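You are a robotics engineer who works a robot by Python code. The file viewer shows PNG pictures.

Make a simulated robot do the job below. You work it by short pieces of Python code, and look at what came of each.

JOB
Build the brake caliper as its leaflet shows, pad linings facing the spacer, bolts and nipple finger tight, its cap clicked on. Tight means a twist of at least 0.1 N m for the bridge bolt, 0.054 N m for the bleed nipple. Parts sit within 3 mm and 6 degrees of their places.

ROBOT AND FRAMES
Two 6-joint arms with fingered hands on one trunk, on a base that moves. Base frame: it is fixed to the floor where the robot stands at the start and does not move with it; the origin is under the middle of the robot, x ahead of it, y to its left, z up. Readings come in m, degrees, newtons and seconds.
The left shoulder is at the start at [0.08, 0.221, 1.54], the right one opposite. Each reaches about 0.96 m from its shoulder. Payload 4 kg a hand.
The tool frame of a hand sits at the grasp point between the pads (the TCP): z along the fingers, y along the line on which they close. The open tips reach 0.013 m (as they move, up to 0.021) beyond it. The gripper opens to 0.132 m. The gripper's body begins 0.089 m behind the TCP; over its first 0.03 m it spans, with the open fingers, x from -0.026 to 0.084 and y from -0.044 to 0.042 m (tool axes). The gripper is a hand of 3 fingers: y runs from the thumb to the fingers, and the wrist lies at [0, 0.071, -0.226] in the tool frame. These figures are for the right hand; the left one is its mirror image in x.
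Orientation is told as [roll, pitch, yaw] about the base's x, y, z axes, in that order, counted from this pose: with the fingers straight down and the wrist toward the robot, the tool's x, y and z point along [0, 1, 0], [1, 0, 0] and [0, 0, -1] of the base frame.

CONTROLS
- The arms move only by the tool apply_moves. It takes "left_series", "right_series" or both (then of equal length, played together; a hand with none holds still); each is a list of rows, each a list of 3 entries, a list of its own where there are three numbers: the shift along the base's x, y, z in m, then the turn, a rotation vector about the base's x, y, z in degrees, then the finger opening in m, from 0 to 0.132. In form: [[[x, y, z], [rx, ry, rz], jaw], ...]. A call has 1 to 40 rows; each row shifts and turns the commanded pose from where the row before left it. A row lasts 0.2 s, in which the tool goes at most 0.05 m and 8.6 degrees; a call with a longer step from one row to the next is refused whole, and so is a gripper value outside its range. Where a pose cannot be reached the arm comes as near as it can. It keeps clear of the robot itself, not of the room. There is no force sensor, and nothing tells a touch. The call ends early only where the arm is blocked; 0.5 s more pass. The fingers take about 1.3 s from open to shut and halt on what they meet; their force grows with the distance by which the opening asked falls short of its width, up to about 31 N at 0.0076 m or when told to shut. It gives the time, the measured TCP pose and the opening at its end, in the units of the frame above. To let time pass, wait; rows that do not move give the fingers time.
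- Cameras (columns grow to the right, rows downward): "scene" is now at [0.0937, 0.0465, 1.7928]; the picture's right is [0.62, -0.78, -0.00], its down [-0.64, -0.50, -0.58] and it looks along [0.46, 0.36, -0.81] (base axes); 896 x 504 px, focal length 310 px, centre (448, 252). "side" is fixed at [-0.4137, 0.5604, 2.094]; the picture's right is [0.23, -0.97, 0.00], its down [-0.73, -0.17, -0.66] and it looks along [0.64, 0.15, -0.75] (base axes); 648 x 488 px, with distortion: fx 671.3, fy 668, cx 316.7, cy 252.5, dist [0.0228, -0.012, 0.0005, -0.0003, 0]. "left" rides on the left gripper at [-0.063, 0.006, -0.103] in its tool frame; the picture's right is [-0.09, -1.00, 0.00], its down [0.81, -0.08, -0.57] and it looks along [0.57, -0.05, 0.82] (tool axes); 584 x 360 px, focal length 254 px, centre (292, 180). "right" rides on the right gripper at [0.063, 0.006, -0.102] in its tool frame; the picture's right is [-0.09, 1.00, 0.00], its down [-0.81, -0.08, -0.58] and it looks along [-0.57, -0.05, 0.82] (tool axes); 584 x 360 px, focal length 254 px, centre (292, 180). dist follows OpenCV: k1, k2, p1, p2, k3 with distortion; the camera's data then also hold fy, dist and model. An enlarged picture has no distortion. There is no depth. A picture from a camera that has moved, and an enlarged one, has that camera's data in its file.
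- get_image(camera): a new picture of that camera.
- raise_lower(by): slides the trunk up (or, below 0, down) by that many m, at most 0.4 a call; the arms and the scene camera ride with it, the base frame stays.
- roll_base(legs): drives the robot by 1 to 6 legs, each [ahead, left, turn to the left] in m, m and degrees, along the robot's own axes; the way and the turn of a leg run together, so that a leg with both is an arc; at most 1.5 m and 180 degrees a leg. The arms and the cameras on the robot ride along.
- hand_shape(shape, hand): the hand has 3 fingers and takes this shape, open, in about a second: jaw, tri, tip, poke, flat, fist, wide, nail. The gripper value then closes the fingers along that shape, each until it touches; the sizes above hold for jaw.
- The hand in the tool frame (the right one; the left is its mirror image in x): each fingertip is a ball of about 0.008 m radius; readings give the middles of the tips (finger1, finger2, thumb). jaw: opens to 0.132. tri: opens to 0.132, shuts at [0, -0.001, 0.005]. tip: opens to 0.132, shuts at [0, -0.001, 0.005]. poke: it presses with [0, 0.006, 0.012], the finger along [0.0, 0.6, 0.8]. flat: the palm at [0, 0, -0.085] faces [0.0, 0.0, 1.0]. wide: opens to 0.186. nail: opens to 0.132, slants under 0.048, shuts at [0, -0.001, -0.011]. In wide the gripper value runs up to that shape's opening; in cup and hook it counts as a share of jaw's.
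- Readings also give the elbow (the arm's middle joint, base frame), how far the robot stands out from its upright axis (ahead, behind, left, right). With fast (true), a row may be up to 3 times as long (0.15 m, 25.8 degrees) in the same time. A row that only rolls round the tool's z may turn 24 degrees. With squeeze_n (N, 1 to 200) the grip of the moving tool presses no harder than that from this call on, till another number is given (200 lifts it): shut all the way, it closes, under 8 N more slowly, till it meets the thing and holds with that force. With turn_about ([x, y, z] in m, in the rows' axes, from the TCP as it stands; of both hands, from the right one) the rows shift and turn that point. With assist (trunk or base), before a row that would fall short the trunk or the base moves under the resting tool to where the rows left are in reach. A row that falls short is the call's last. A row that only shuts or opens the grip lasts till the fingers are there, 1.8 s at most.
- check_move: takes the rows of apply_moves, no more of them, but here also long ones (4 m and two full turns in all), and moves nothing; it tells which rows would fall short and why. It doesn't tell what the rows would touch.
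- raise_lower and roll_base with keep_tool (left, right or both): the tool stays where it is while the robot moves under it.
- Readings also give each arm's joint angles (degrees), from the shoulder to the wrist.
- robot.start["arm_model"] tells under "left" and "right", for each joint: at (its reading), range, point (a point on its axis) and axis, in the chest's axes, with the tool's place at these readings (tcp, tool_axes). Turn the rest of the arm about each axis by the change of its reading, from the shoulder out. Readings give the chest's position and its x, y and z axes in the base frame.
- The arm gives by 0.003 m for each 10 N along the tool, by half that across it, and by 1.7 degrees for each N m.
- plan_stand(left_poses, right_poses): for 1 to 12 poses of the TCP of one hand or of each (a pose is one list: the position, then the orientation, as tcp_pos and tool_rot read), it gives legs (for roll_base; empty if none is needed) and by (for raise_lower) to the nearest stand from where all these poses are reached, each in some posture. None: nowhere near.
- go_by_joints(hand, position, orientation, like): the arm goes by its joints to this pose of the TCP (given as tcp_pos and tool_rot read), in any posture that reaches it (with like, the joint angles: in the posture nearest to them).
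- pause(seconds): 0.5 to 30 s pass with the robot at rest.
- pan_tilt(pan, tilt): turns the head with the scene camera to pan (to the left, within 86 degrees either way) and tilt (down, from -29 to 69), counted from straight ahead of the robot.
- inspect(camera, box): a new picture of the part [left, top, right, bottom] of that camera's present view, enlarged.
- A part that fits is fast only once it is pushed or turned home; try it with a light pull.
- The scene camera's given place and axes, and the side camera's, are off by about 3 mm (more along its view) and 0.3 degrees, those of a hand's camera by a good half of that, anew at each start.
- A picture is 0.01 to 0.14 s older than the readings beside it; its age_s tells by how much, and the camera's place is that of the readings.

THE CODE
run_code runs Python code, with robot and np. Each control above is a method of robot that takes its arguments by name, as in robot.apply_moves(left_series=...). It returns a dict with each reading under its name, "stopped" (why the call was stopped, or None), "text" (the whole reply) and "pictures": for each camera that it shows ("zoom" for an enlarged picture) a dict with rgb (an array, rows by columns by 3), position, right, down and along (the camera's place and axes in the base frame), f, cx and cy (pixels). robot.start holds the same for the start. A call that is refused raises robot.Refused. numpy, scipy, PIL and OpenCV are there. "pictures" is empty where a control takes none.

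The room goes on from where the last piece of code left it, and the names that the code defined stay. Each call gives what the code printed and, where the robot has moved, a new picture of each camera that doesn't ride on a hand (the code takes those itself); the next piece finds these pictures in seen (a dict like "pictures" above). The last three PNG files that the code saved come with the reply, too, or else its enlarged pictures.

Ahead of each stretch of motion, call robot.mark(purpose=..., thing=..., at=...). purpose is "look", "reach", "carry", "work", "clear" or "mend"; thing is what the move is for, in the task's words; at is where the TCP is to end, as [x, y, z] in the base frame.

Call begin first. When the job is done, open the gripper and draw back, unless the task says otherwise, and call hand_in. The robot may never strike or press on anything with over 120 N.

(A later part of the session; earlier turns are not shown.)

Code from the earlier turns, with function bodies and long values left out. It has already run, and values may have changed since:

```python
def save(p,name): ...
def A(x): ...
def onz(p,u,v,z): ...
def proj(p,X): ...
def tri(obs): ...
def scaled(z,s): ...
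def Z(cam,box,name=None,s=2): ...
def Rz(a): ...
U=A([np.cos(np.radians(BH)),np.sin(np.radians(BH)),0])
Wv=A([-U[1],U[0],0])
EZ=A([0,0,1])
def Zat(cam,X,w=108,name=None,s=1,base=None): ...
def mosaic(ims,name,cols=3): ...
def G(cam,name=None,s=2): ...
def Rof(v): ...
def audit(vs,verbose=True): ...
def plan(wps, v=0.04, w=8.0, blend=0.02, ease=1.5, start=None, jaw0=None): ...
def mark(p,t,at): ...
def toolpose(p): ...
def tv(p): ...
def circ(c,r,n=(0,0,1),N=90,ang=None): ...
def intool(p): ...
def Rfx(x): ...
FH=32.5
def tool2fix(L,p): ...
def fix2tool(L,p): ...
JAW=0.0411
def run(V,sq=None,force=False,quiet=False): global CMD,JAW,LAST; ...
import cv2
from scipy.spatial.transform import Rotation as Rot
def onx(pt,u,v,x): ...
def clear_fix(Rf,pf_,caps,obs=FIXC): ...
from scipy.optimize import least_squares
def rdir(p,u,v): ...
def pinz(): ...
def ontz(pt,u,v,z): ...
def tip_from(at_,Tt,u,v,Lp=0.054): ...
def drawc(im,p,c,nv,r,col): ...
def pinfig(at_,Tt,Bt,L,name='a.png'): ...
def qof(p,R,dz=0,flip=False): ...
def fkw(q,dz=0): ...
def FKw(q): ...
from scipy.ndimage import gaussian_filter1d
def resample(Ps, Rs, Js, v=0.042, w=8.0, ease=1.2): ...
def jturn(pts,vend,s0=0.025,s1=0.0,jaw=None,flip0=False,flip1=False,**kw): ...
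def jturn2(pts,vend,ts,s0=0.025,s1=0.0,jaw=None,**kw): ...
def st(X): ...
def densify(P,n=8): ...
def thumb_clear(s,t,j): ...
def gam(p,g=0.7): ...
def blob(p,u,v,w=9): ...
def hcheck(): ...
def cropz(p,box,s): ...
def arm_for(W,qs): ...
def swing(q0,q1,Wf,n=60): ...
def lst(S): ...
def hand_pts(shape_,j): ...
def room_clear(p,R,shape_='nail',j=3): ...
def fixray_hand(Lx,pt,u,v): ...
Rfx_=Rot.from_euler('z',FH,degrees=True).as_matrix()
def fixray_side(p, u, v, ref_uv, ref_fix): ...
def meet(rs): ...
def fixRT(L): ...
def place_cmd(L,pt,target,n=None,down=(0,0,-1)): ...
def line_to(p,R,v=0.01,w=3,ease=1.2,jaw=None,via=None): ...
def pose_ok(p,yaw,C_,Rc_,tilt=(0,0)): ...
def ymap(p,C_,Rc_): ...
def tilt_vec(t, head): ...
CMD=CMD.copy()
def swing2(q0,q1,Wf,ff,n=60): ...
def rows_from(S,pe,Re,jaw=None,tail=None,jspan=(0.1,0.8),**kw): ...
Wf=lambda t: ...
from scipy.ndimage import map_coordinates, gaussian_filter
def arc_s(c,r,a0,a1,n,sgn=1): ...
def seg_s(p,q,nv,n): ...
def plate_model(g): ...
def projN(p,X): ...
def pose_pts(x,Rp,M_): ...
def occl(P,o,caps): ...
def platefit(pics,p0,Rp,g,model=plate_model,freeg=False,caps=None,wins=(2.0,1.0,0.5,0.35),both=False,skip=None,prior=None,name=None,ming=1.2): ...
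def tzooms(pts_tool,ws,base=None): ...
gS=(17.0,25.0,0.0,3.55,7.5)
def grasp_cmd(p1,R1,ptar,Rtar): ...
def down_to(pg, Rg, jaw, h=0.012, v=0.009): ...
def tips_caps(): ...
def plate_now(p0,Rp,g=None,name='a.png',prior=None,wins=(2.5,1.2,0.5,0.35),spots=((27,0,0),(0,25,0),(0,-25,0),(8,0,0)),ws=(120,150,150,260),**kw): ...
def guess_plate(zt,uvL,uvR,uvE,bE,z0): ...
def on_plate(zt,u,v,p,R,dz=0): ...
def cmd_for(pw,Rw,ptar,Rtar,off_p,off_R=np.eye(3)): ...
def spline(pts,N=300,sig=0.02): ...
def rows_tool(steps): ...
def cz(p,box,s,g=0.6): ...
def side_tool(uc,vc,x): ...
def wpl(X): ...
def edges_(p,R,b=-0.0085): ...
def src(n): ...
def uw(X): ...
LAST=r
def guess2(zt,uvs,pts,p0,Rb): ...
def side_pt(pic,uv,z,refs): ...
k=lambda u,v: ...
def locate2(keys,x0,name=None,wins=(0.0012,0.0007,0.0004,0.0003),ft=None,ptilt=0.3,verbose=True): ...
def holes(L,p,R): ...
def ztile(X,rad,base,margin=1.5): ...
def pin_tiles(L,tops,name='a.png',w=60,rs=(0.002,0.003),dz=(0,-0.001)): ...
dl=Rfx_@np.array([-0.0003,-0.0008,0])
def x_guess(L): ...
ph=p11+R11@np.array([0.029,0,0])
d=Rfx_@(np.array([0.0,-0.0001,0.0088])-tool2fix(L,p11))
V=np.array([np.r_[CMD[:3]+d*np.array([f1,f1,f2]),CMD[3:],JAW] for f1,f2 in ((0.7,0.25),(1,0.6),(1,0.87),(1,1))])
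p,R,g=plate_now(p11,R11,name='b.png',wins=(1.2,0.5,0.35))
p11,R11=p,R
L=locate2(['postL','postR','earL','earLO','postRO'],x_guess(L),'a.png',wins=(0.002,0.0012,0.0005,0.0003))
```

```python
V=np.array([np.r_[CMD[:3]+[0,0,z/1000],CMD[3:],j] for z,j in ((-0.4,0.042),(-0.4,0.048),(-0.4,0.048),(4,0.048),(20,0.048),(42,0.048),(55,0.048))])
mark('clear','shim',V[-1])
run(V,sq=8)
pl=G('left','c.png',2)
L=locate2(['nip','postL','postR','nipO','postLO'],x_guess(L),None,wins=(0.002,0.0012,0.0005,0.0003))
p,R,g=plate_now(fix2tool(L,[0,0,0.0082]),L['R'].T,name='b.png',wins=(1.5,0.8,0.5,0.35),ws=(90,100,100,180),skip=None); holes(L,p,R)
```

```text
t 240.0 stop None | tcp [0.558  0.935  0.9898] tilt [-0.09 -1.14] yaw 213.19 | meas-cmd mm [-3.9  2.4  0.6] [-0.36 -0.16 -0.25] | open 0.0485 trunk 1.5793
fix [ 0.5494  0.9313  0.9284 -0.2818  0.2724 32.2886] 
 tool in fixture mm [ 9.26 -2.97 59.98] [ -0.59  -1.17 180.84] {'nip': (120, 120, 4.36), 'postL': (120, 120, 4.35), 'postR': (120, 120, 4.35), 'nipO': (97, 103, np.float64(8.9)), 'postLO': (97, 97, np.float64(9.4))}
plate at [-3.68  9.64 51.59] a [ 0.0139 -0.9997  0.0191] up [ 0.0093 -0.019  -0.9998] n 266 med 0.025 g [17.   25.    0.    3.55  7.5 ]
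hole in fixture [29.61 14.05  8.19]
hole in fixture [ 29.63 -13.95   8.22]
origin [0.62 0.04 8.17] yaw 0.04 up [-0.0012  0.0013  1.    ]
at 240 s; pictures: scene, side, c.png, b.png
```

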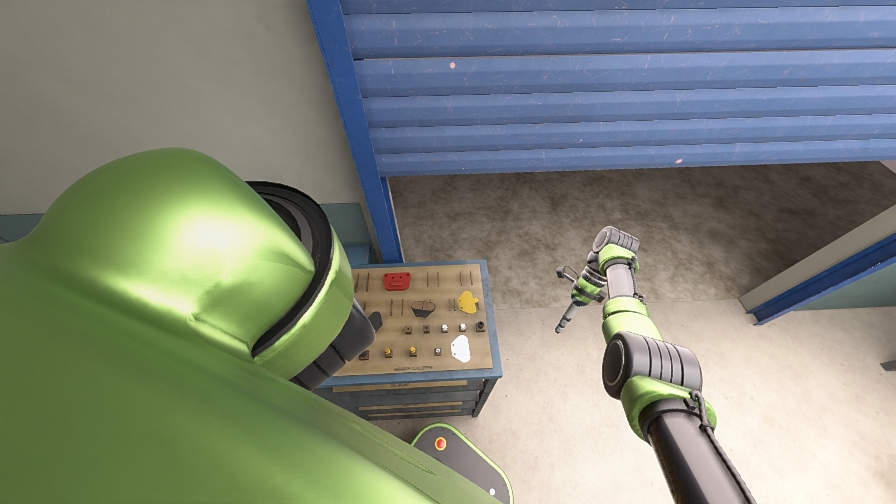

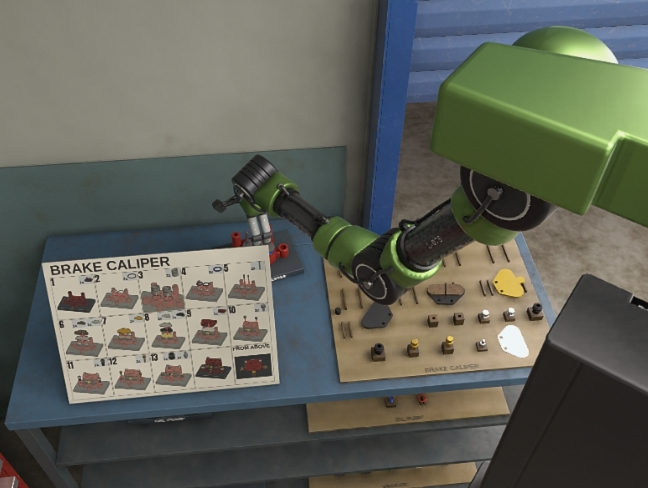

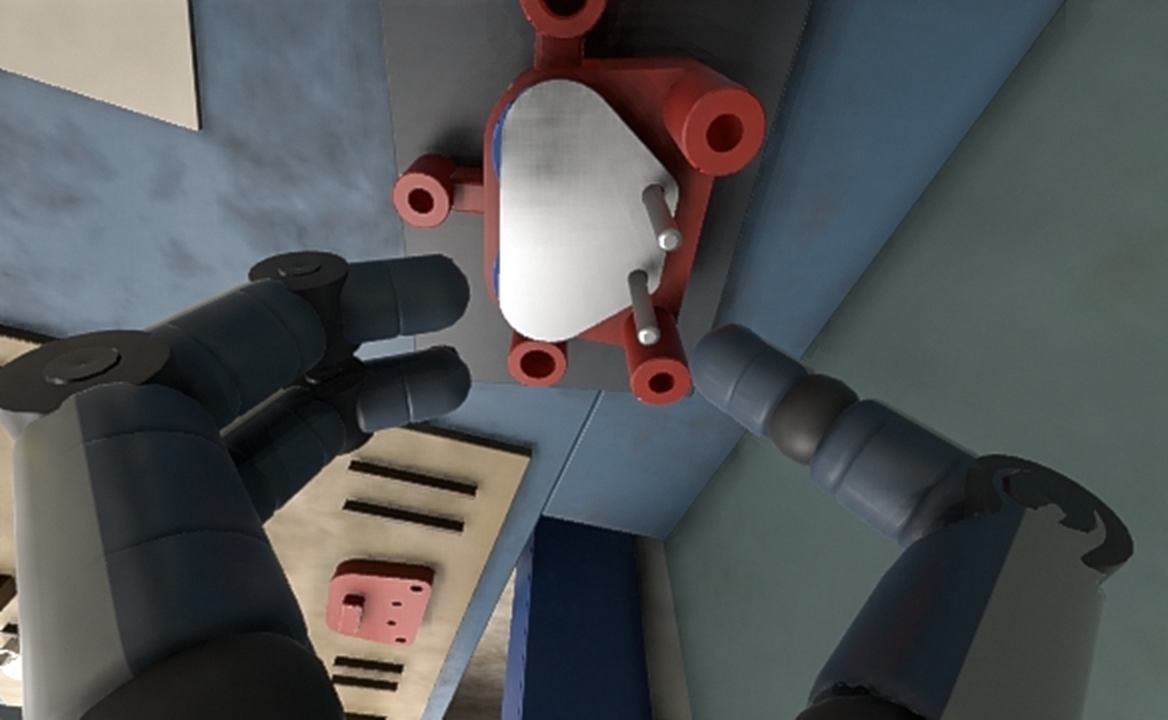

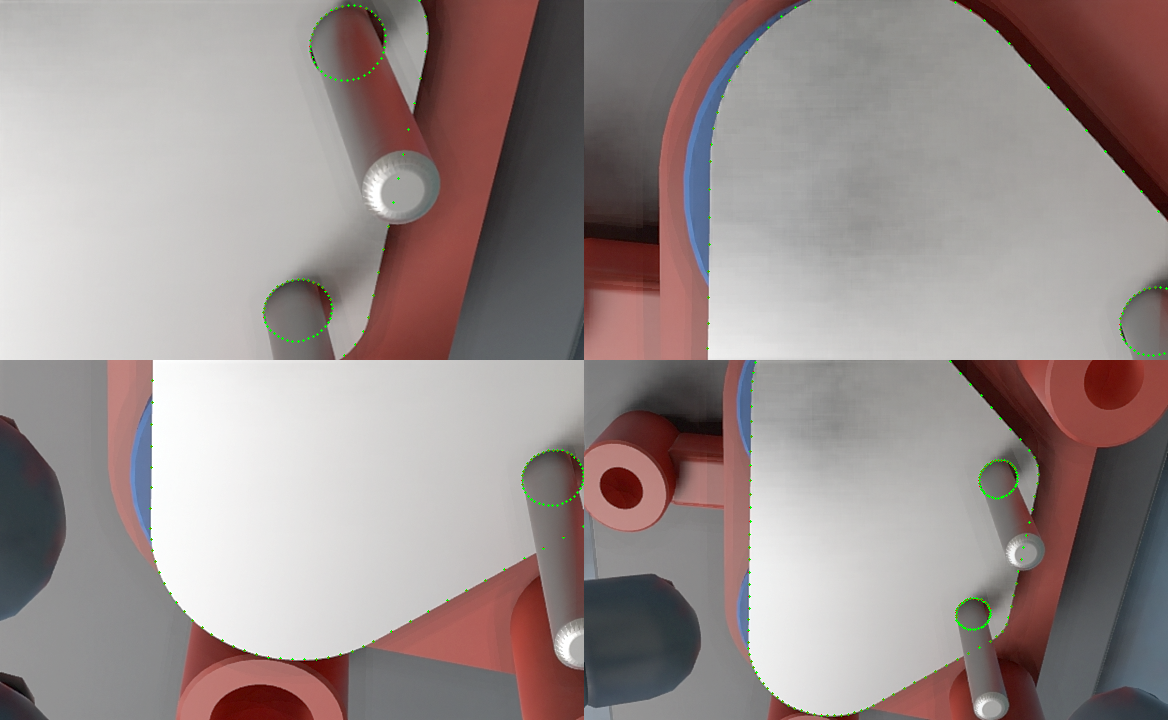

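```python
def pin_tops(L,guess=((0.029,0.014,0.043),(0.029,-0.014,0.043)),name='a.png',r0=0.0018):
    pts=[fix2tool(L,t) for t in guess]; zs=tzooms(pts,[50,50]); up=L['R'].T@EZ; out=[]; ims=[]
    e1,e2=L['R'].T@A([1,0,0.]),L['R'].T@A([0,1,0.])
    for z,c in zip(zs,pts):
        # coarse on the top face rim, in the plane of the tops
        im=gaussian_filter(z['rgb'].astype(float).mean(2),2.0); gy,gx=np.gradient(im); best=(-1,None)
        for da in np.arange(-3,3.01,0.15):
            for db in np.arange(-3,3.01,0.15):
                cc=c+(e1*da+e2*db)/1000; X=circ(cc,r0,up,24); u=proj(z,X); d=proj(z,circ(cc,r0*1.05,up,24))-u; d/=np.linalg.norm(d,axis=1)[:,None]
                if u.min()<0 or u[:,0].max()>582 or u[:,1].max()>358: continue
                ui,vi=np.round(u).astype(int).T; s=np.minimum(abs(gx[vi,ui]*d[:,0]+gy[vi,ui]*d[:,1]),2.5).sum()
                if s>best[0]: best=(s,cc)
        cc=best[1]; out.append(tool2fix(L,cc)); I=gam(z,0.9)['rgb'].copy(); drawc(I,z,cc,up,r0,(0,255,0)); drawc(I,z,cc-up*0.0012,up,0.003,(255,255,0)); ims.append(I)
    mosaic(ims,name,2); print('pin tops',np.round(np.array(out)*1000,2).tolist()); return np.array(out)
PINS=pin_tops(L)
s_now=G('side')
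zP=Zat('side',np.array([0.550,0.494,0.908]),108,None,2,base=s_now); save(gam(zP,0.7),'b.png')
sc=G('scene'); zQ=Zat('scene',np.array([0.550,0.494,0.908]),150,None,1.5,base=sc); save(gam(zQ,0.7),'c.png')
```

```text
pin tops [[29.3, 13.85, 43.0], [29.45, -14.6, 43.0]]
at 240 s; pictures: a.png, b.png, c.png
```

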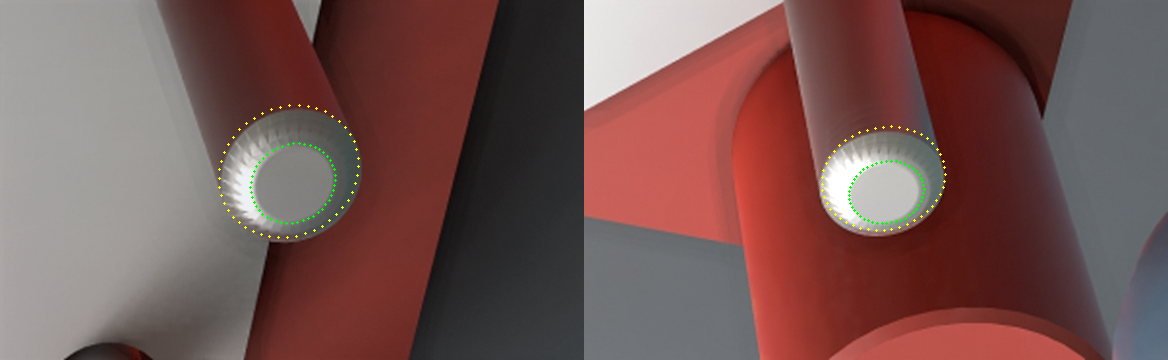

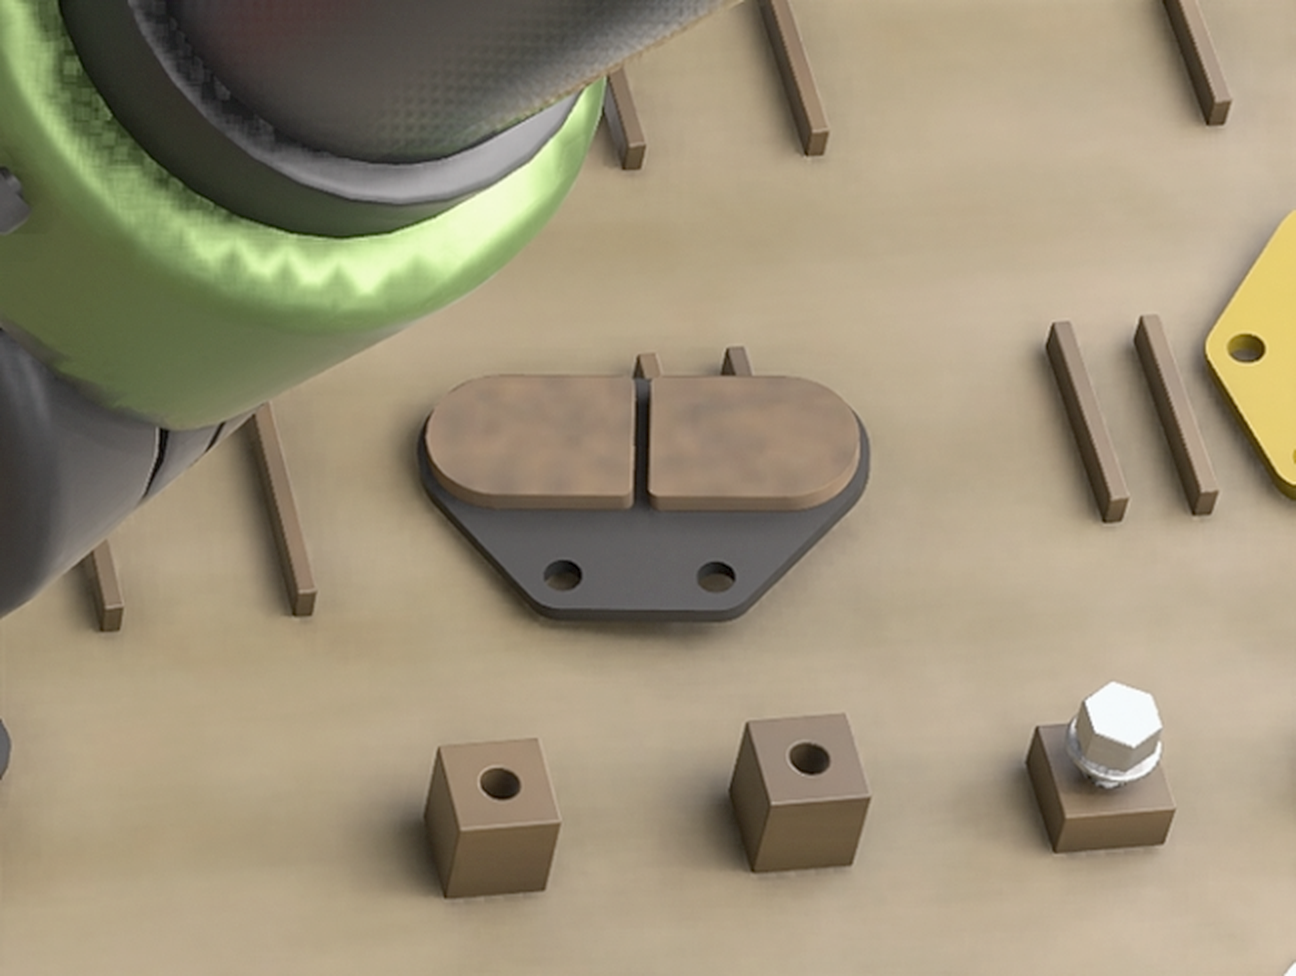

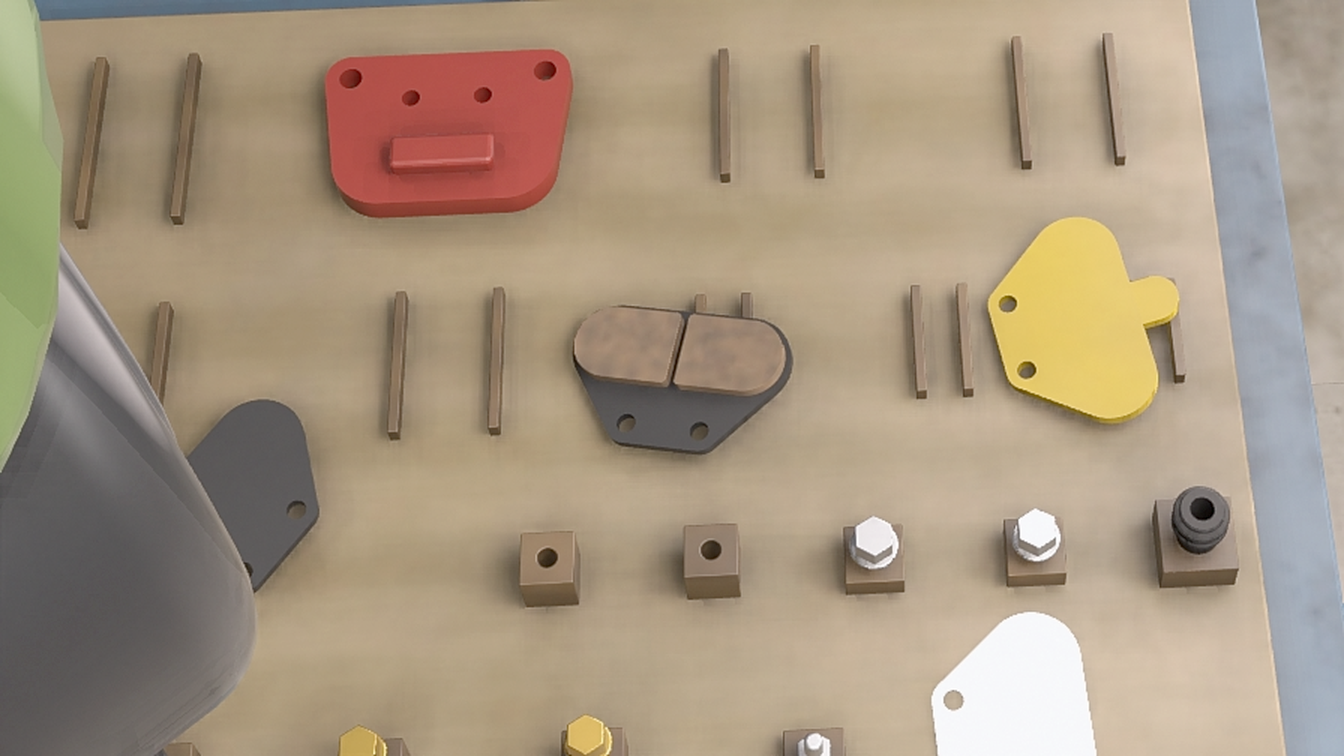

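```python
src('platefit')
def guessW(z,uvs,pts,p0,head):
    Rb=Rz(head)
    def res(y):
        R=Rot.from_rotvec(y[3:]).as_matrix()@Rb; P=y[:3]+np.array(pts)/1000@R.T
        return np.r_[(projN(z,P)-np.array(uvs)).ravel(),y[3:]*3,(y[2]-p0[2])*1000]
    y=least_squares(res,np.r_[p0,0,0,0]).x; return y[:3],Rot.from_rotvec(y[3:]).as_matrix()@Rb
for nm,(a_,b_) in {'hole+':((716,576),(699,431)),'hole-':((562,575),(626,422)),'lin groove back-':((632,495),(669,383)),'lin groove back+':((650,495),(675,385)),'lin front-':((634,378),(682,313)),'lin front+':((651,378),(688,315)),'lin end-':((427,435),(575,342)),'lin end+':((860,435),(785,357))}.items():
    X,e=tri([(zP,*a_),(zQ,*b_)]); print(nm,uw(X),e)
print('rail tops',uw(tri([(zP,648,356),(zQ,700,296)])[0]),uw(tri([(zP,737,349),(zQ,746,294)])[0]))
```

```text
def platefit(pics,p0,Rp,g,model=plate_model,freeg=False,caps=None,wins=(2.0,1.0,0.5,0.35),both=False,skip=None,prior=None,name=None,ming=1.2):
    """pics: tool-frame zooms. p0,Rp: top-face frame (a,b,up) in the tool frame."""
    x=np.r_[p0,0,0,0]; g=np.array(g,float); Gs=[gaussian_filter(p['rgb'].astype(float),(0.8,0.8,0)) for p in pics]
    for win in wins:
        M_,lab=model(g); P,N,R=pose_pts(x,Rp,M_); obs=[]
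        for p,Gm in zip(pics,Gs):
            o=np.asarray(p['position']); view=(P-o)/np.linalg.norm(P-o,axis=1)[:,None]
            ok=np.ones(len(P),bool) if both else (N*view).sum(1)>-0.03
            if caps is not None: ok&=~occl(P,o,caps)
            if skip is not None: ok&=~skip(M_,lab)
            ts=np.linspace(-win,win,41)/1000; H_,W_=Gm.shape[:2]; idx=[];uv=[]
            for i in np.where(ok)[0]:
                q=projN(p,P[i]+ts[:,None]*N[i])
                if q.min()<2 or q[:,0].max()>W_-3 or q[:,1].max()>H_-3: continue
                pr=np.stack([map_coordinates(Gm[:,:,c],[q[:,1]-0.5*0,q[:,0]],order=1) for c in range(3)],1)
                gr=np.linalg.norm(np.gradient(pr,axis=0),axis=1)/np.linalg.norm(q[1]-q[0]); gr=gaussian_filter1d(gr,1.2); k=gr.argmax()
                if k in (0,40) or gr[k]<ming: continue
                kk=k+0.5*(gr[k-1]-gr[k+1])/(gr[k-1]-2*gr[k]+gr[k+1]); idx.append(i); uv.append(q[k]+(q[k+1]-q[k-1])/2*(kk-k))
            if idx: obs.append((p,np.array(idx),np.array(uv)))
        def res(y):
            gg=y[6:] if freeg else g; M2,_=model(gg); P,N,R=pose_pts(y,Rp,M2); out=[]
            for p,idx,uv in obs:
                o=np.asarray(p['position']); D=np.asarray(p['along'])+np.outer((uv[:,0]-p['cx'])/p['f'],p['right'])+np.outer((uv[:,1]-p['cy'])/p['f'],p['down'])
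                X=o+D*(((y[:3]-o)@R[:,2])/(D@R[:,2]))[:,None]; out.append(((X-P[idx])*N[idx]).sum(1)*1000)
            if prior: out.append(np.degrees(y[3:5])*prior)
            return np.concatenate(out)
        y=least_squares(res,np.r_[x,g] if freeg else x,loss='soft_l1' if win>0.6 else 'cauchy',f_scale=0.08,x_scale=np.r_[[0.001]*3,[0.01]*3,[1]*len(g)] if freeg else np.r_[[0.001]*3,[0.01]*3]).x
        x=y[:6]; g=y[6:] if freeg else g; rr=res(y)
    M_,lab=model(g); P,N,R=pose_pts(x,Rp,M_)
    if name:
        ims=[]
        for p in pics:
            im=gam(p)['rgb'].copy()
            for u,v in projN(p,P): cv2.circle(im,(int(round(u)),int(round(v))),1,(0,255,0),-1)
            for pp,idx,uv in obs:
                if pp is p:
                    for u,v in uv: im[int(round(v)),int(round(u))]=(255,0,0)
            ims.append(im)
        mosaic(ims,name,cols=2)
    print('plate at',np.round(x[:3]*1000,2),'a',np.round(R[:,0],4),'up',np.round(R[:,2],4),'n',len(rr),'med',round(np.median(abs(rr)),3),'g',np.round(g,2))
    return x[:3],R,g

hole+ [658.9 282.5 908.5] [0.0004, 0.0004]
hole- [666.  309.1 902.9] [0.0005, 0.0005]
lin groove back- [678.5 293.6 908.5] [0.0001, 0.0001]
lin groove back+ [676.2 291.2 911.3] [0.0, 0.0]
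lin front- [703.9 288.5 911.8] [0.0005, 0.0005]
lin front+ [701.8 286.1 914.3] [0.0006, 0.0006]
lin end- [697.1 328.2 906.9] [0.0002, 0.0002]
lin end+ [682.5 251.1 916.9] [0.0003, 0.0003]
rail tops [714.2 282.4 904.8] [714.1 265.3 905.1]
at 240 s; pictures: none, as the robot has not moved
```

```python
for nm,(a_,b_) in {'left rail front':((303,592),(494,426)),'right rail far':((1060,324),(915,287)),'right rail front':((1115,500),(921,390))}.items():
    X,e=tri([(zP,*a_),(zQ,*b_)]); print(nm,uw(X),e)
pc=U*0.6915+Wv*0.288
tgt=np.r_[pc[:2]+[0.003,-0.001],0.937]
c0=CMD.copy()
V=plan([(c0[0],c0[1]-0.07,0.995,200,0.05,0,0),(tgt[0],tgt[1]+0.08,0.975,112,0.094,0,0),(*tgt,100,0.096,0,0)],v=0.045,w=9,blend=0.05)
print(len(V),audit(V)); print(V[[0,1,2,-3,-2,-1]].round(3))
d=np.diff(np.vstack([np.r_[CMD,JAW],V]),axis=0); print(np.abs(d[:,5]).max(),np.linalg.norm(d[:,:3],axis=1).max())
```

```text
left rail front [667.8 357.  900.9] [0.0001, 0.0001]
right rail far [714.5 202.7 904.9] [0.0004, 0.0004]
right rail front [674.1 202.3 902.3] [0.0005, 0.0005]
15 {'joint': (17.631, 12), 'elbow': (71.897, 0), 'leaf': (0.045, 0), 'camleaf': (0.139, 1), 'post': (0.058, 9), 'wall': (0.091, 0)}
[[  0.562   0.914   0.991   0.193  -0.719 209.813   0.049]
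 [  0.562   0.873   0.994   0.054  -0.2   201.413   0.05 ]
 [  0.562   0.84    0.993   0.003  -0.012 192.919   0.054]
 [  0.565   0.55    0.963   0.      0.    108.532   0.094]
 [  0.565   0.511   0.945   0.      0.    102.56    0.096]
 [  0.565   0.494   0.937   0.      0.    100.      0.096]]
8.496496282265895 0.04248035229959811
at 240 s; pictures: none, as the robot has not moved
```

```python
mark('reach','brake pad',np.r_[tgt[:2],0.902])
run(V)
pl=G('left','a.png',2); print(tv(pl)-CMD); print(LAST['left_fingertips'])
```

```text
t 243.6 stop None | tcp [0.5613 0.4967 0.9381] tilt [-0.09  0.49] yaw 100.0 | meas-cmd mm [-3.9  2.7  1.1] [-0.09  0.49  0.  ] | open 0.0934 trunk 1.5796
[-0.0043  0.0022  0.0008 -0.1095  0.4477 -0.1156]
[[-0.0119, 0.0549, 0.0047], [0.0125, 0.0547, 0.0047], [0.0003, -0.0569, 0.004]]
at 244 s; pictures: scene, side, a.png
```

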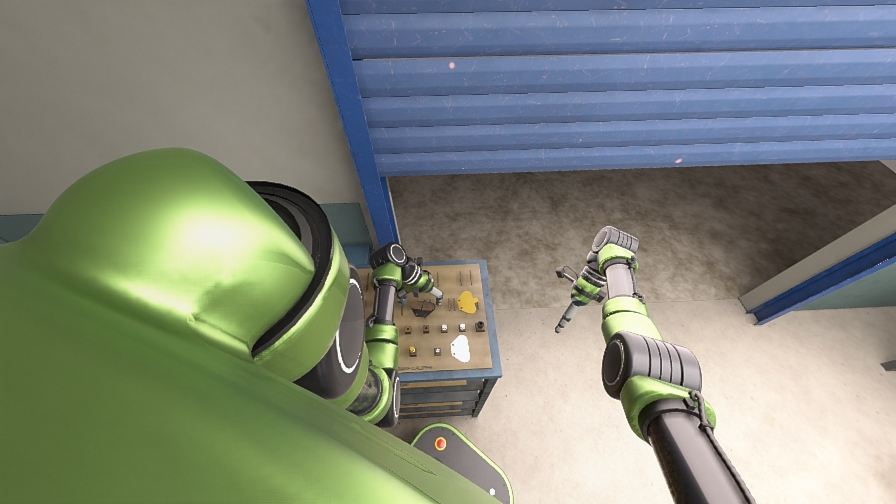

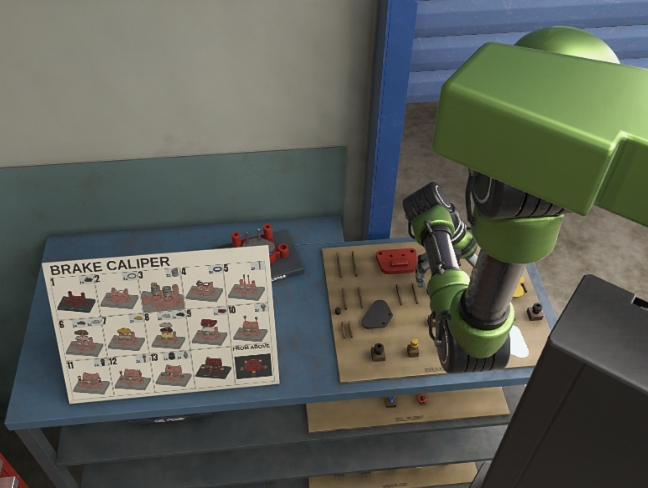

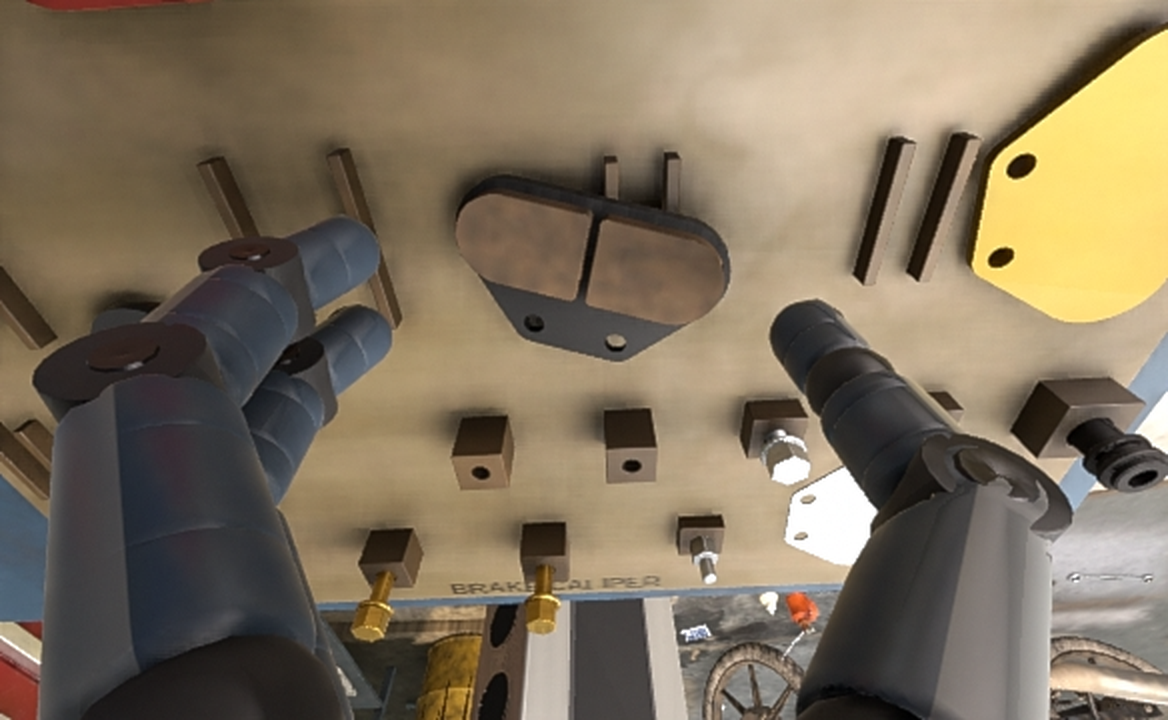

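```python
zPa=Z('left',[215,70,385,190],None,2); save(gam(zPa,0.6),'a.png')
zPt=intool(zPa)
```

```text
at 244 s; pictures: a.png
```

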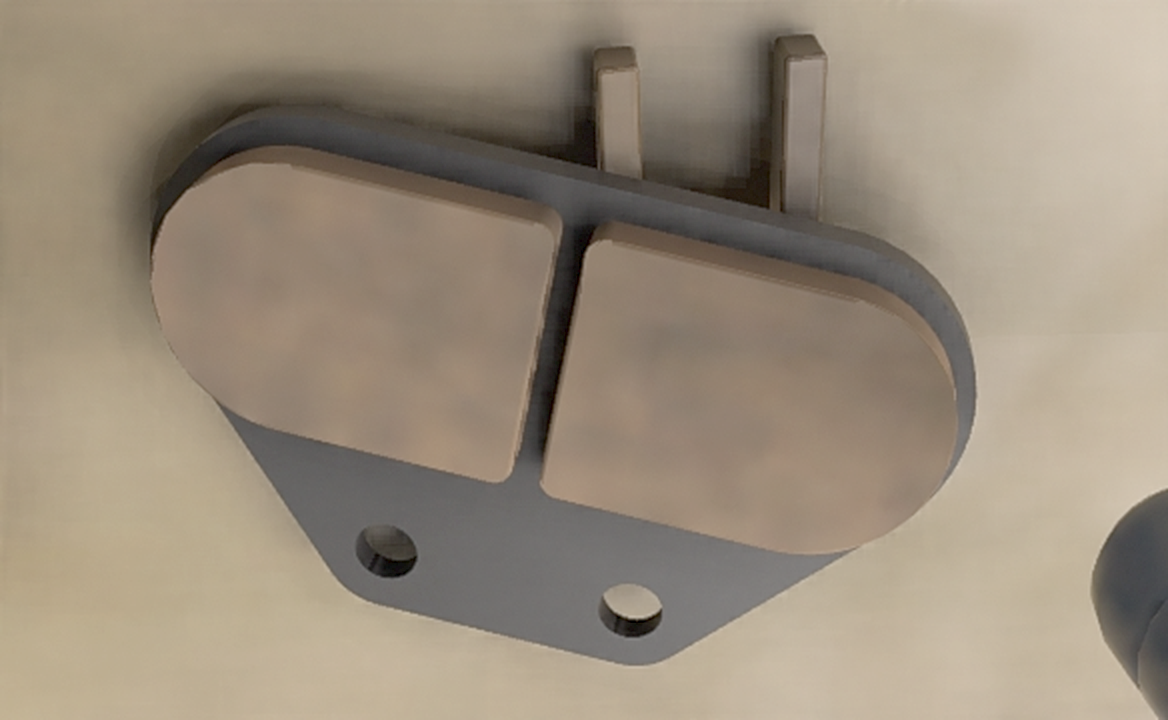

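```python
def lift3(M_,z,side,lab):  # side: +1 edges facing away from the camera (top rims), -1 facing it (bottom rims), 0 both
    return np.c_[M_[:,:2],np.full(len(M_),z),M_[:,2:4],np.full(len(M_),side)],[lab]*len(M_)
def stadium(r,bc,ac=0,gap=4):
    P_=[arc_s((ac,bc),r,0,180,24),arc_s((ac,-bc),r,180,360,24)]
    for s in (1,-1):
        for sb in (1,-1): P_.append(seg_s((ac+s*r,sb*gap),(ac+s*r,sb*bc),(s,0),8))
    return np.vstack(P_)
def pad_model(g):
    rl,bl,h,t=g[:4]; M_,lab=plate_model(gS); keep=~((lab=='end')|(lab=='front'))|True
    parts=[lift3(M_,0,1,'top'),lift3(M_[lab=='hole'],0,-1,'top'),lift3(M_,-t,-1,'bot'),lift3(stadium(rl,bl),h,1,'lin')]
    return np.vstack([x for x,_ in parts]),np.array(sum([l for _,l in parts],[]))
def pad_occ(g):
    rl,bl,h,t=g[:4]
    def f(Pm,om,lab):   # rays from model points to the camera, tested at the lining's top and foot
        hid=np.zeros(len(Pm),bool)
        for zz in (h,h/2):
            X=Pm+(om-Pm)*((zz-Pm[:,2])/(om[2]-Pm[:,2]))[:,None]
            hid|=(np.hypot(X[:,0],np.maximum(abs(X[:,1])-bl,0))<rl+0.7)&(Pm[:,2]<zz-0.01)
        return hid
    return f
def fit3(pics,p0,Rp,model,g,free=(),caps=None,wins=(2.0,1.0,0.5,0.35),occ=None,name=None,ming=0.9,prior=None,gamma=0.6,quiet=False):
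    x=np.r_[p0,0,0,0]; g=np.array(g,float); free=list(free); Gs=[gaussian_filter(gam(p,gamma)['rgb'].astype(float),(0.8,0.8,0)) for p in pics]
    def pose(y,M_):
        R=Rot.from_rotvec(y[3:6]).as_matrix()@Rp; return y[:3]+M_[:,:3]/1000@R.T, M_[:,3:5]@R[:,:2].T, R
    for win in wins:
        M_,lab=model(g); P,N,R=pose(x,M_); obs=[]; vis=[]
        for p,Gm in zip(pics,Gs):
            o=np.asarray(p['position']); view=(P-o)/np.linalg.norm(P-o,axis=1)[:,None]; c=(N*view).sum(1)
            ok=np.where(M_[:,5]>0,c>-0.02,np.where(M_[:,5]<0,c<-0.05,True))
            if caps is not None: ok&=~occl(P,o,caps)
            if occ is not None: ok&=~occ(g)(M_[:,:3],R.T@(o-x[:3])*1000,lab)
            vis.append(ok); ts=np.linspace(-win,win,41)/1000; H_,W_=Gm.shape[:2]; idx=[];uv=[]
            for i in np.where(ok)[0]:
                q=projN(p,P[i]+ts[:,None]*N[i])
                if q.min()<2 or q[:,0].max()>W_-3 or q[:,1].max()>H_-3: continue
                pr=np.stack([map_coordinates(Gm[:,:,c],[q[:,1],q[:,0]],order=1) for c in range(3)],1)
                gr=np.linalg.norm(np.gradient(pr,axis=0),axis=1)/np.linalg.norm(q[1]-q[0]); gr=gaussian_filter1d(gr,1.2); k=gr.argmax()
                if k in (0,40) or gr[k]<ming: continue
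                kk=k+0.5*(gr[k-1]-gr[k+1])/(gr[k-1]-2*gr[k]+gr[k+1]); idx.append(i); uv.append(q[k]+(q[k+1]-q[k-1])/2*(kk-k))
            if idx: obs.append((p,np.array(idx),np.array(uv)))
        def res(y):
            gg=g.copy(); gg[free]=y[6:]; M2=model(gg)[0] if free else M_; P,N,R=pose(y,M2); out=[]
            for p,idx,uv in obs:
                o=np.asarray(p['position']); D=np.asarray(p['along'])+np.outer((uv[:,0]-p['cx'])/p['f'],p['right'])+np.outer((uv[:,1]-p['cy'])/p['f'],p['down'])
                X=o+D*(((P[idx]-o)@R[:,2])/(D@R[:,2]))[:,None]; out.append(((X-P[idx])*N[idx]).sum(1)*1000)
            if prior: out.append(np.degrees(y[3:5])*prior)
            return np.concatenate(out)
        y=least_squares(res,np.r_[x,g[free]],loss='soft_l1' if win>0.6 else 'cauchy',f_scale=0.08,x_scale=np.r_[[0.001]*3,[0.01]*3,[1]*len(free)]).x
        rr=res(y); x=y[:6]; g[free]=y[6:]
    M_,lab=model(g); P,N,R=pose(x,M_)
    if name:
        ims=[]
        for p,ok in zip(pics,vis):
            im=gam(p,gamma)['rgb'].copy()
            for u,v in projN(p,P[ok]): cv2.circle(im,(int(round(u)),int(round(v))),1,(0,255,0),-1)
            ims.append(im)
        mosaic(ims,name,cols=2 if len(ims)>1 else 1)
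    if not quiet: print('part at',np.round(x[:3]*1000,2),'a',np.round(R[:,0],4),'up',np.round(R[:,2],4),'n',len(rr),'inl',int((abs(rr)<0.12).sum()),'med',round(np.median(abs(rr)),3),'g',np.round(g,2))
    return x[:3],R,g
Rfront=np.diag([1.,-1,-1])   # holes away from the camera
p,R=guess2(zPt,[(631,610),(386,551),(976,385),(637,665),(850,234)],[(29,14,0),(29,-14,0),(0,42,0),(35.8,17,0),(-17,25,-4)],[0,0,0.04],Rfront)
print(p,R)
p,R,gP=fit3([zPt],p,R,pad_model,[14.5,25,5.5,4],free=(0,1,2,3),occ=pad_occ,name='a.png',wins=(2.5,1.5,1.0,0.5,0.35))
```

```text
[ 0.0018 -0.0051  0.0531] [[ 0.6831 -0.1093 -0.7221]
 [ 0.223  -0.9103  0.3487]
 [-0.6954 -0.3992 -0.5975]]
part at [ 7.9  -7.17 57.23] a [ 0.4903  0.2847 -0.8238] up [-0.869   0.2326 -0.4368] n 137 inl 67 med 0.121 g [11.67 26.73 13.98  0.91]
at 244 s; pictures: a.png
```

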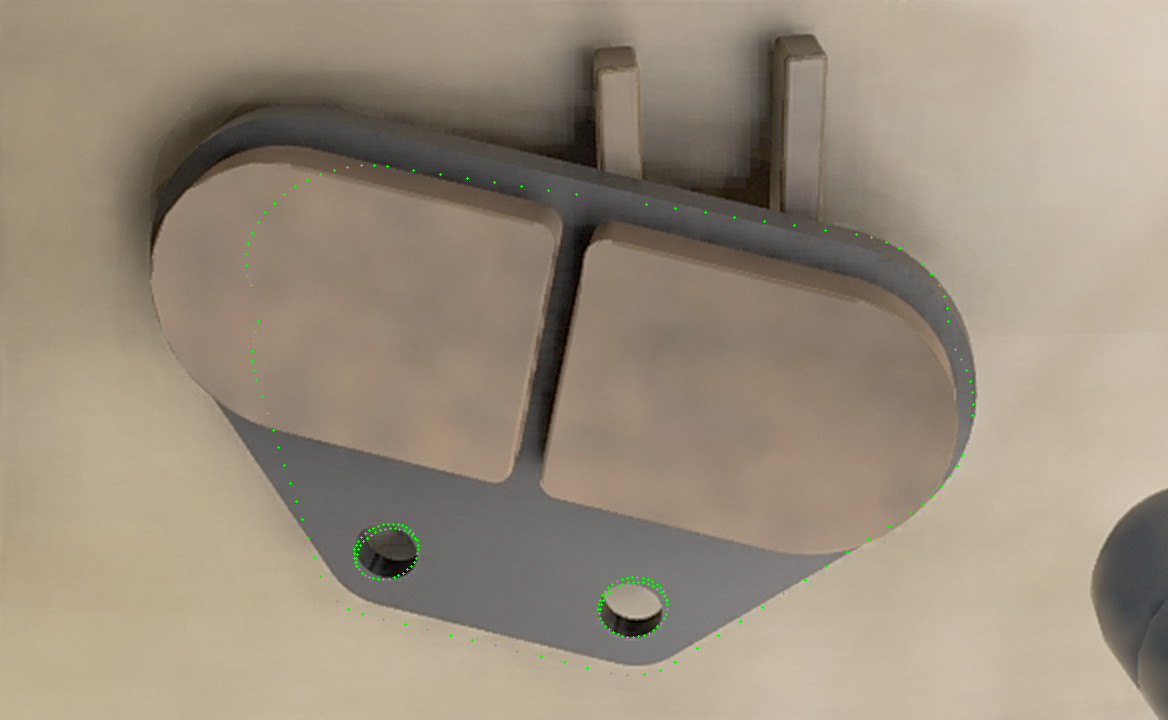

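```python
p,R=guess2(zPt,[(631,610),(386,551),(976,385),(850,234),(290,105),(151,275),(510,483),(556,226)],[(29,14,0),(29,-14,0),(0,42,0),(-17,25,-4),(-17,-25,-4),(0,-39.5,5),(14,-1.3,5),(-14,-1.3,5)],[0,0,0.04],Rfront)
print(p,R.round(3))
p,R,gP=fit3([zPt],p,R,pad_model,[14.5,25,5,4],free=(0,1,2,3),occ=pad_occ,name='a.png',wins=(2.0,1.5,1.0,0.5,0.35))
```

```text
[-0.0032 -0.001   0.0374] [[ 0.996  0.06   0.071]
 [ 0.053 -0.994  0.094]
 [ 0.077 -0.09  -0.993]]
part at [-1.56 -1.71 39.85] a [0.9957 0.0806 0.0453] up [ 0.0312  0.1677 -0.9853] n 251 inl 234 med 0.035 g [14.02 25.99  5.14  3.72]
at 244 s; pictures: a.png
```

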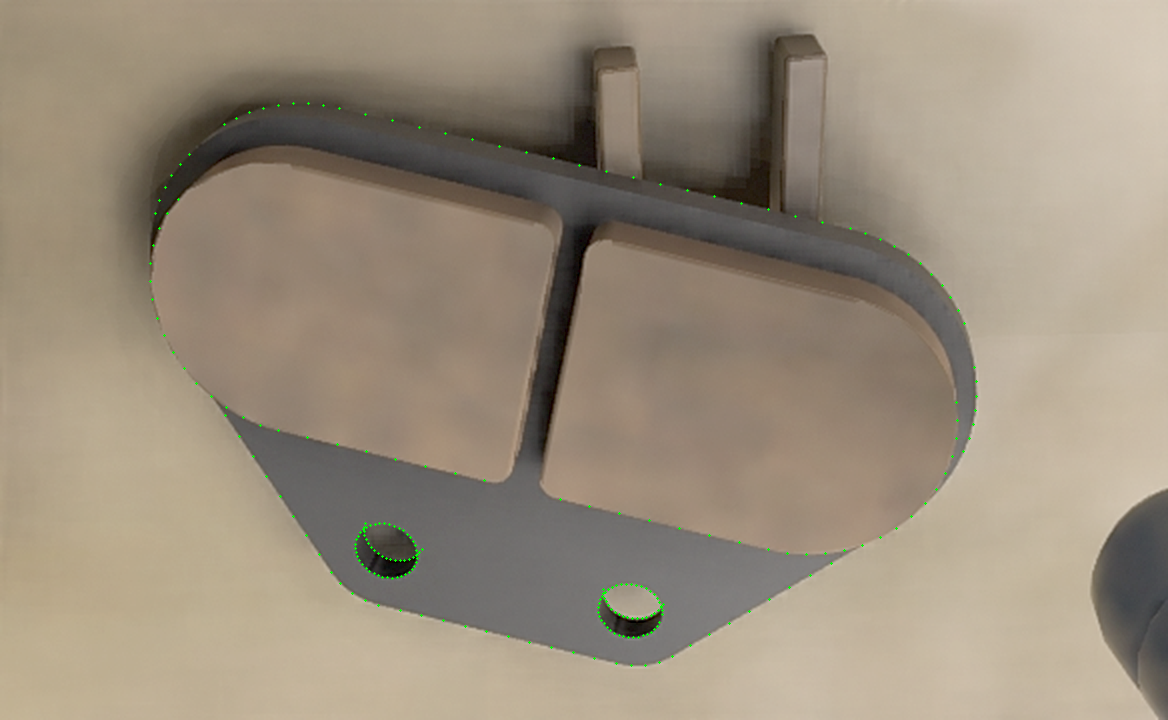

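```python
gP=np.array([14,26,5.0,4.0])
p,R,_=fit3([zPt],p,R,pad_model,gP,occ=pad_occ,wins=(0.5,0.35))
pT,RT=toolpose(zPa if False else pl); pw=pT+RT@p; Rw=RT@R
print(uw(pw),'heading',np.degrees(np.arctan2(Rw[1,0],Rw[0,0]))%360,'tilt',np.degrees(np.arccos(Rw[2,2])))
for v in [(0,42,-4),(0,-42,-4),(-17,0,-4),(36.5,0,-4),(4,0,-4),(0,5,-4)]: print(v,uw(pw+Rw@A(v)/1000))
print('rail1',uw(onz(zPa,598,70,0.8955)),uw(onz(zPa,639,68,0.8955)),'rail2',uw(onz(zPa,787,58,0.8955)),uw(onz(zPa,827,56,0.8955)))
zz=scaled(pl,2)
print('left rail',uw(onz(zz,329,158,0.8955)),uw(onz(zz,341,155,0.8955)),uw(onz(zz,388,328,0.8955)),'right rail',uw(onz(zz,901,143,0.8955)),uw(onz(zz,865,284,0.8955)))
print('TCP',uw(pT))
```

```text
part at [-1.49 -1.72 39.79] a [0.9955 0.0811 0.0493] up [ 0.0353  0.1654 -0.9856] n 257 inl 224 med 0.042 g [14. 26.  5.  4.]
[691.6 287.6 898. ] heading 185.22957359818452 tilt 9.680396735189367
(0, 42, -4) [681.6 246.7 900.9]
(0, -42, -4) [701.5 327.1 887.2]
(-17, 0, -4) [708.1 283.  894.8]
(36.5, 0, -4) [656.1 295.5 892.6]
(4, 0, -4) [687.7 287.9 893.9]
(0, 5, -4) [690.4 282.1 894.9]
rail1 [717.2 282.2 895.5] [717.2 278.4 895.5] rail2 [717.2 265.  895.5] [717.2 261.4 895.5]
left rail [723.3 357.1 895.5] [723.9 353.6 895.5] [668.8 356.6 895.5] right rail [717.7 202.8 895.5] [675.5 201.6 895.5]
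TCP [690.7 289.5 937.8]
at 244 s; pictures: none, as the robot has not moved
```

```python
off=(tv(pl)-CMD); hd=95.2; ey=A([np.cos(np.radians(hd)),np.sin(np.radians(hd)),0]); ea=A([np.cos(np.radians(hd+90)),np.sin(np.radians(hd+90)),0])
def atY(Y,z): return np.r_[(pw+ey*Y/1000-ea*0.0006)[:2],z]-off[:3]
Rg=Rof([0,0,0,0.1,-0.4,hd+0.1])
V1=down_to(atY(-3.1,0.9018),Rg,0.090,h=0.018,v=0.012)
V2=np.array([np.r_[atY(Y,0.9018),V1[-1,3:]] for Y in (-6,-10,-15,-19.5,-21.7,-21.7,-18,-16.3,-16.3)])
V=np.vstack([V1,V2]); print(V.round(4),audit(V))
mark('reach','brake pad',V1[-1]); run(V1)
print(LAST['left_fingertips'])
pl2=G('left','a.png',2); print(tv(pl2)-CMD)
def pad_now(p0,Rp,name='b.png',wins=(2.5,1.2,0.5,0.35),spots=((27,0,0),(0,25,0),(0,-25,0),(8,0,0)),ws=(120,150,150,260),model=None,occ=None,g=None,**kw):
    base=G('left'); pics=tzooms([p0+Rp@np.array(v)/1000 for v in spots],ws,base)
    return fit3(pics,np.asarray(p0,float),Rp,model or pad_model,gP if g is None else g,caps=tips_caps(),occ=pad_occ if occ is None else occ,name=name,wins=wins,**kw)
def in_tool(pw,Rw,pic):
    pT,RT=toolpose(pic); return RT.T@(pw-pT),RT.T@Rw
def tips_in(p,R): print('tips in part frame',[np.round(R.T@(np.array(ft)+[0.0004,0.0013,0]-p)*1000,1).tolist() for ft in LAST['left_fingertips']])
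p,R,_=pad_now(*in_tool(pw,Rw,pl2)); tips_in(p,R)
```

```text
[[ 0.5657  0.493   0.9332  0.024  -0.0845 98.9989  0.0947]
 [ 0.5669  0.4907  0.924   0.0757 -0.2889 96.5963  0.0917]
 [ 0.5676  0.4894  0.9145  0.1    -0.4    95.3     0.09  ]
 [ 0.5676  0.4894  0.905   0.1    -0.4    95.3     0.09  ]
 [ 0.5676  0.4894  0.901   0.1    -0.4    95.3     0.09  ]
 [ 0.5678  0.4866  0.901   0.1    -0.4    95.3     0.09  ]
 [ 0.5682  0.4826  0.901   0.1    -0.4    95.3     0.09  ]
 [ 0.5686  0.4776  0.901   0.1    -0.4    95.3     0.09  ]
 [ 0.569   0.4731  0.901   0.1    -0.4    95.3     0.09  ]
 [ 0.5692  0.4709  0.901   0.1    -0.4    95.3     0.09  ]
 [ 0.5692  0.4709  0.901   0.1    -0.4    95.3     0.09  ]
 [ 0.5689  0.4746  0.901   0.1    -0.4    95.3     0.09  ]
 [ 0.5688  0.4763  0.901   0.1    -0.4    95.3     0.09  ]
 [ 0.5688  0.4763  0.901   0.1    -0.4    95.3     0.09  ]] {'joint': (20.833, 0), 'elbow': (84.506, 4), 'leaf': (0.265, 0), 'camleaf': (0.402, 0), 'post': (0.113, 2), 'wall': (1.209, 0)}
t 245.0 stop None | tcp [0.5636 0.4905 0.9029] tilt [-0.11  0.09] yaw 95.3 | meas-cmd mm [-4.   1.1  1.9] [-0.21  0.49 -0.  ] | open 0.0906 trunk 1.5796
[[-0.0119, 0.0524, 0.0052], [0.0113, 0.0527, 0.0052], [0.0003, -0.0541, 0.0033]]
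[-0.0039  0.0018  0.0011 -0.2345  0.4628 -0.1409]
part at [1.12 4.31 4.24] a [ 0.9992 -0.0014  0.0405] up [ 0.0401  0.1642 -0.9856] n 620 inl 496 med 0.043 g [14. 26.  5.  4.]
tips in part frame [[-12.6, -48.9, 6.7], [10.5, -49.1, 7.6], [-0.4, 56.5, -8.5]]
at 245 s; pictures: scene, side, a.png, b.png
```

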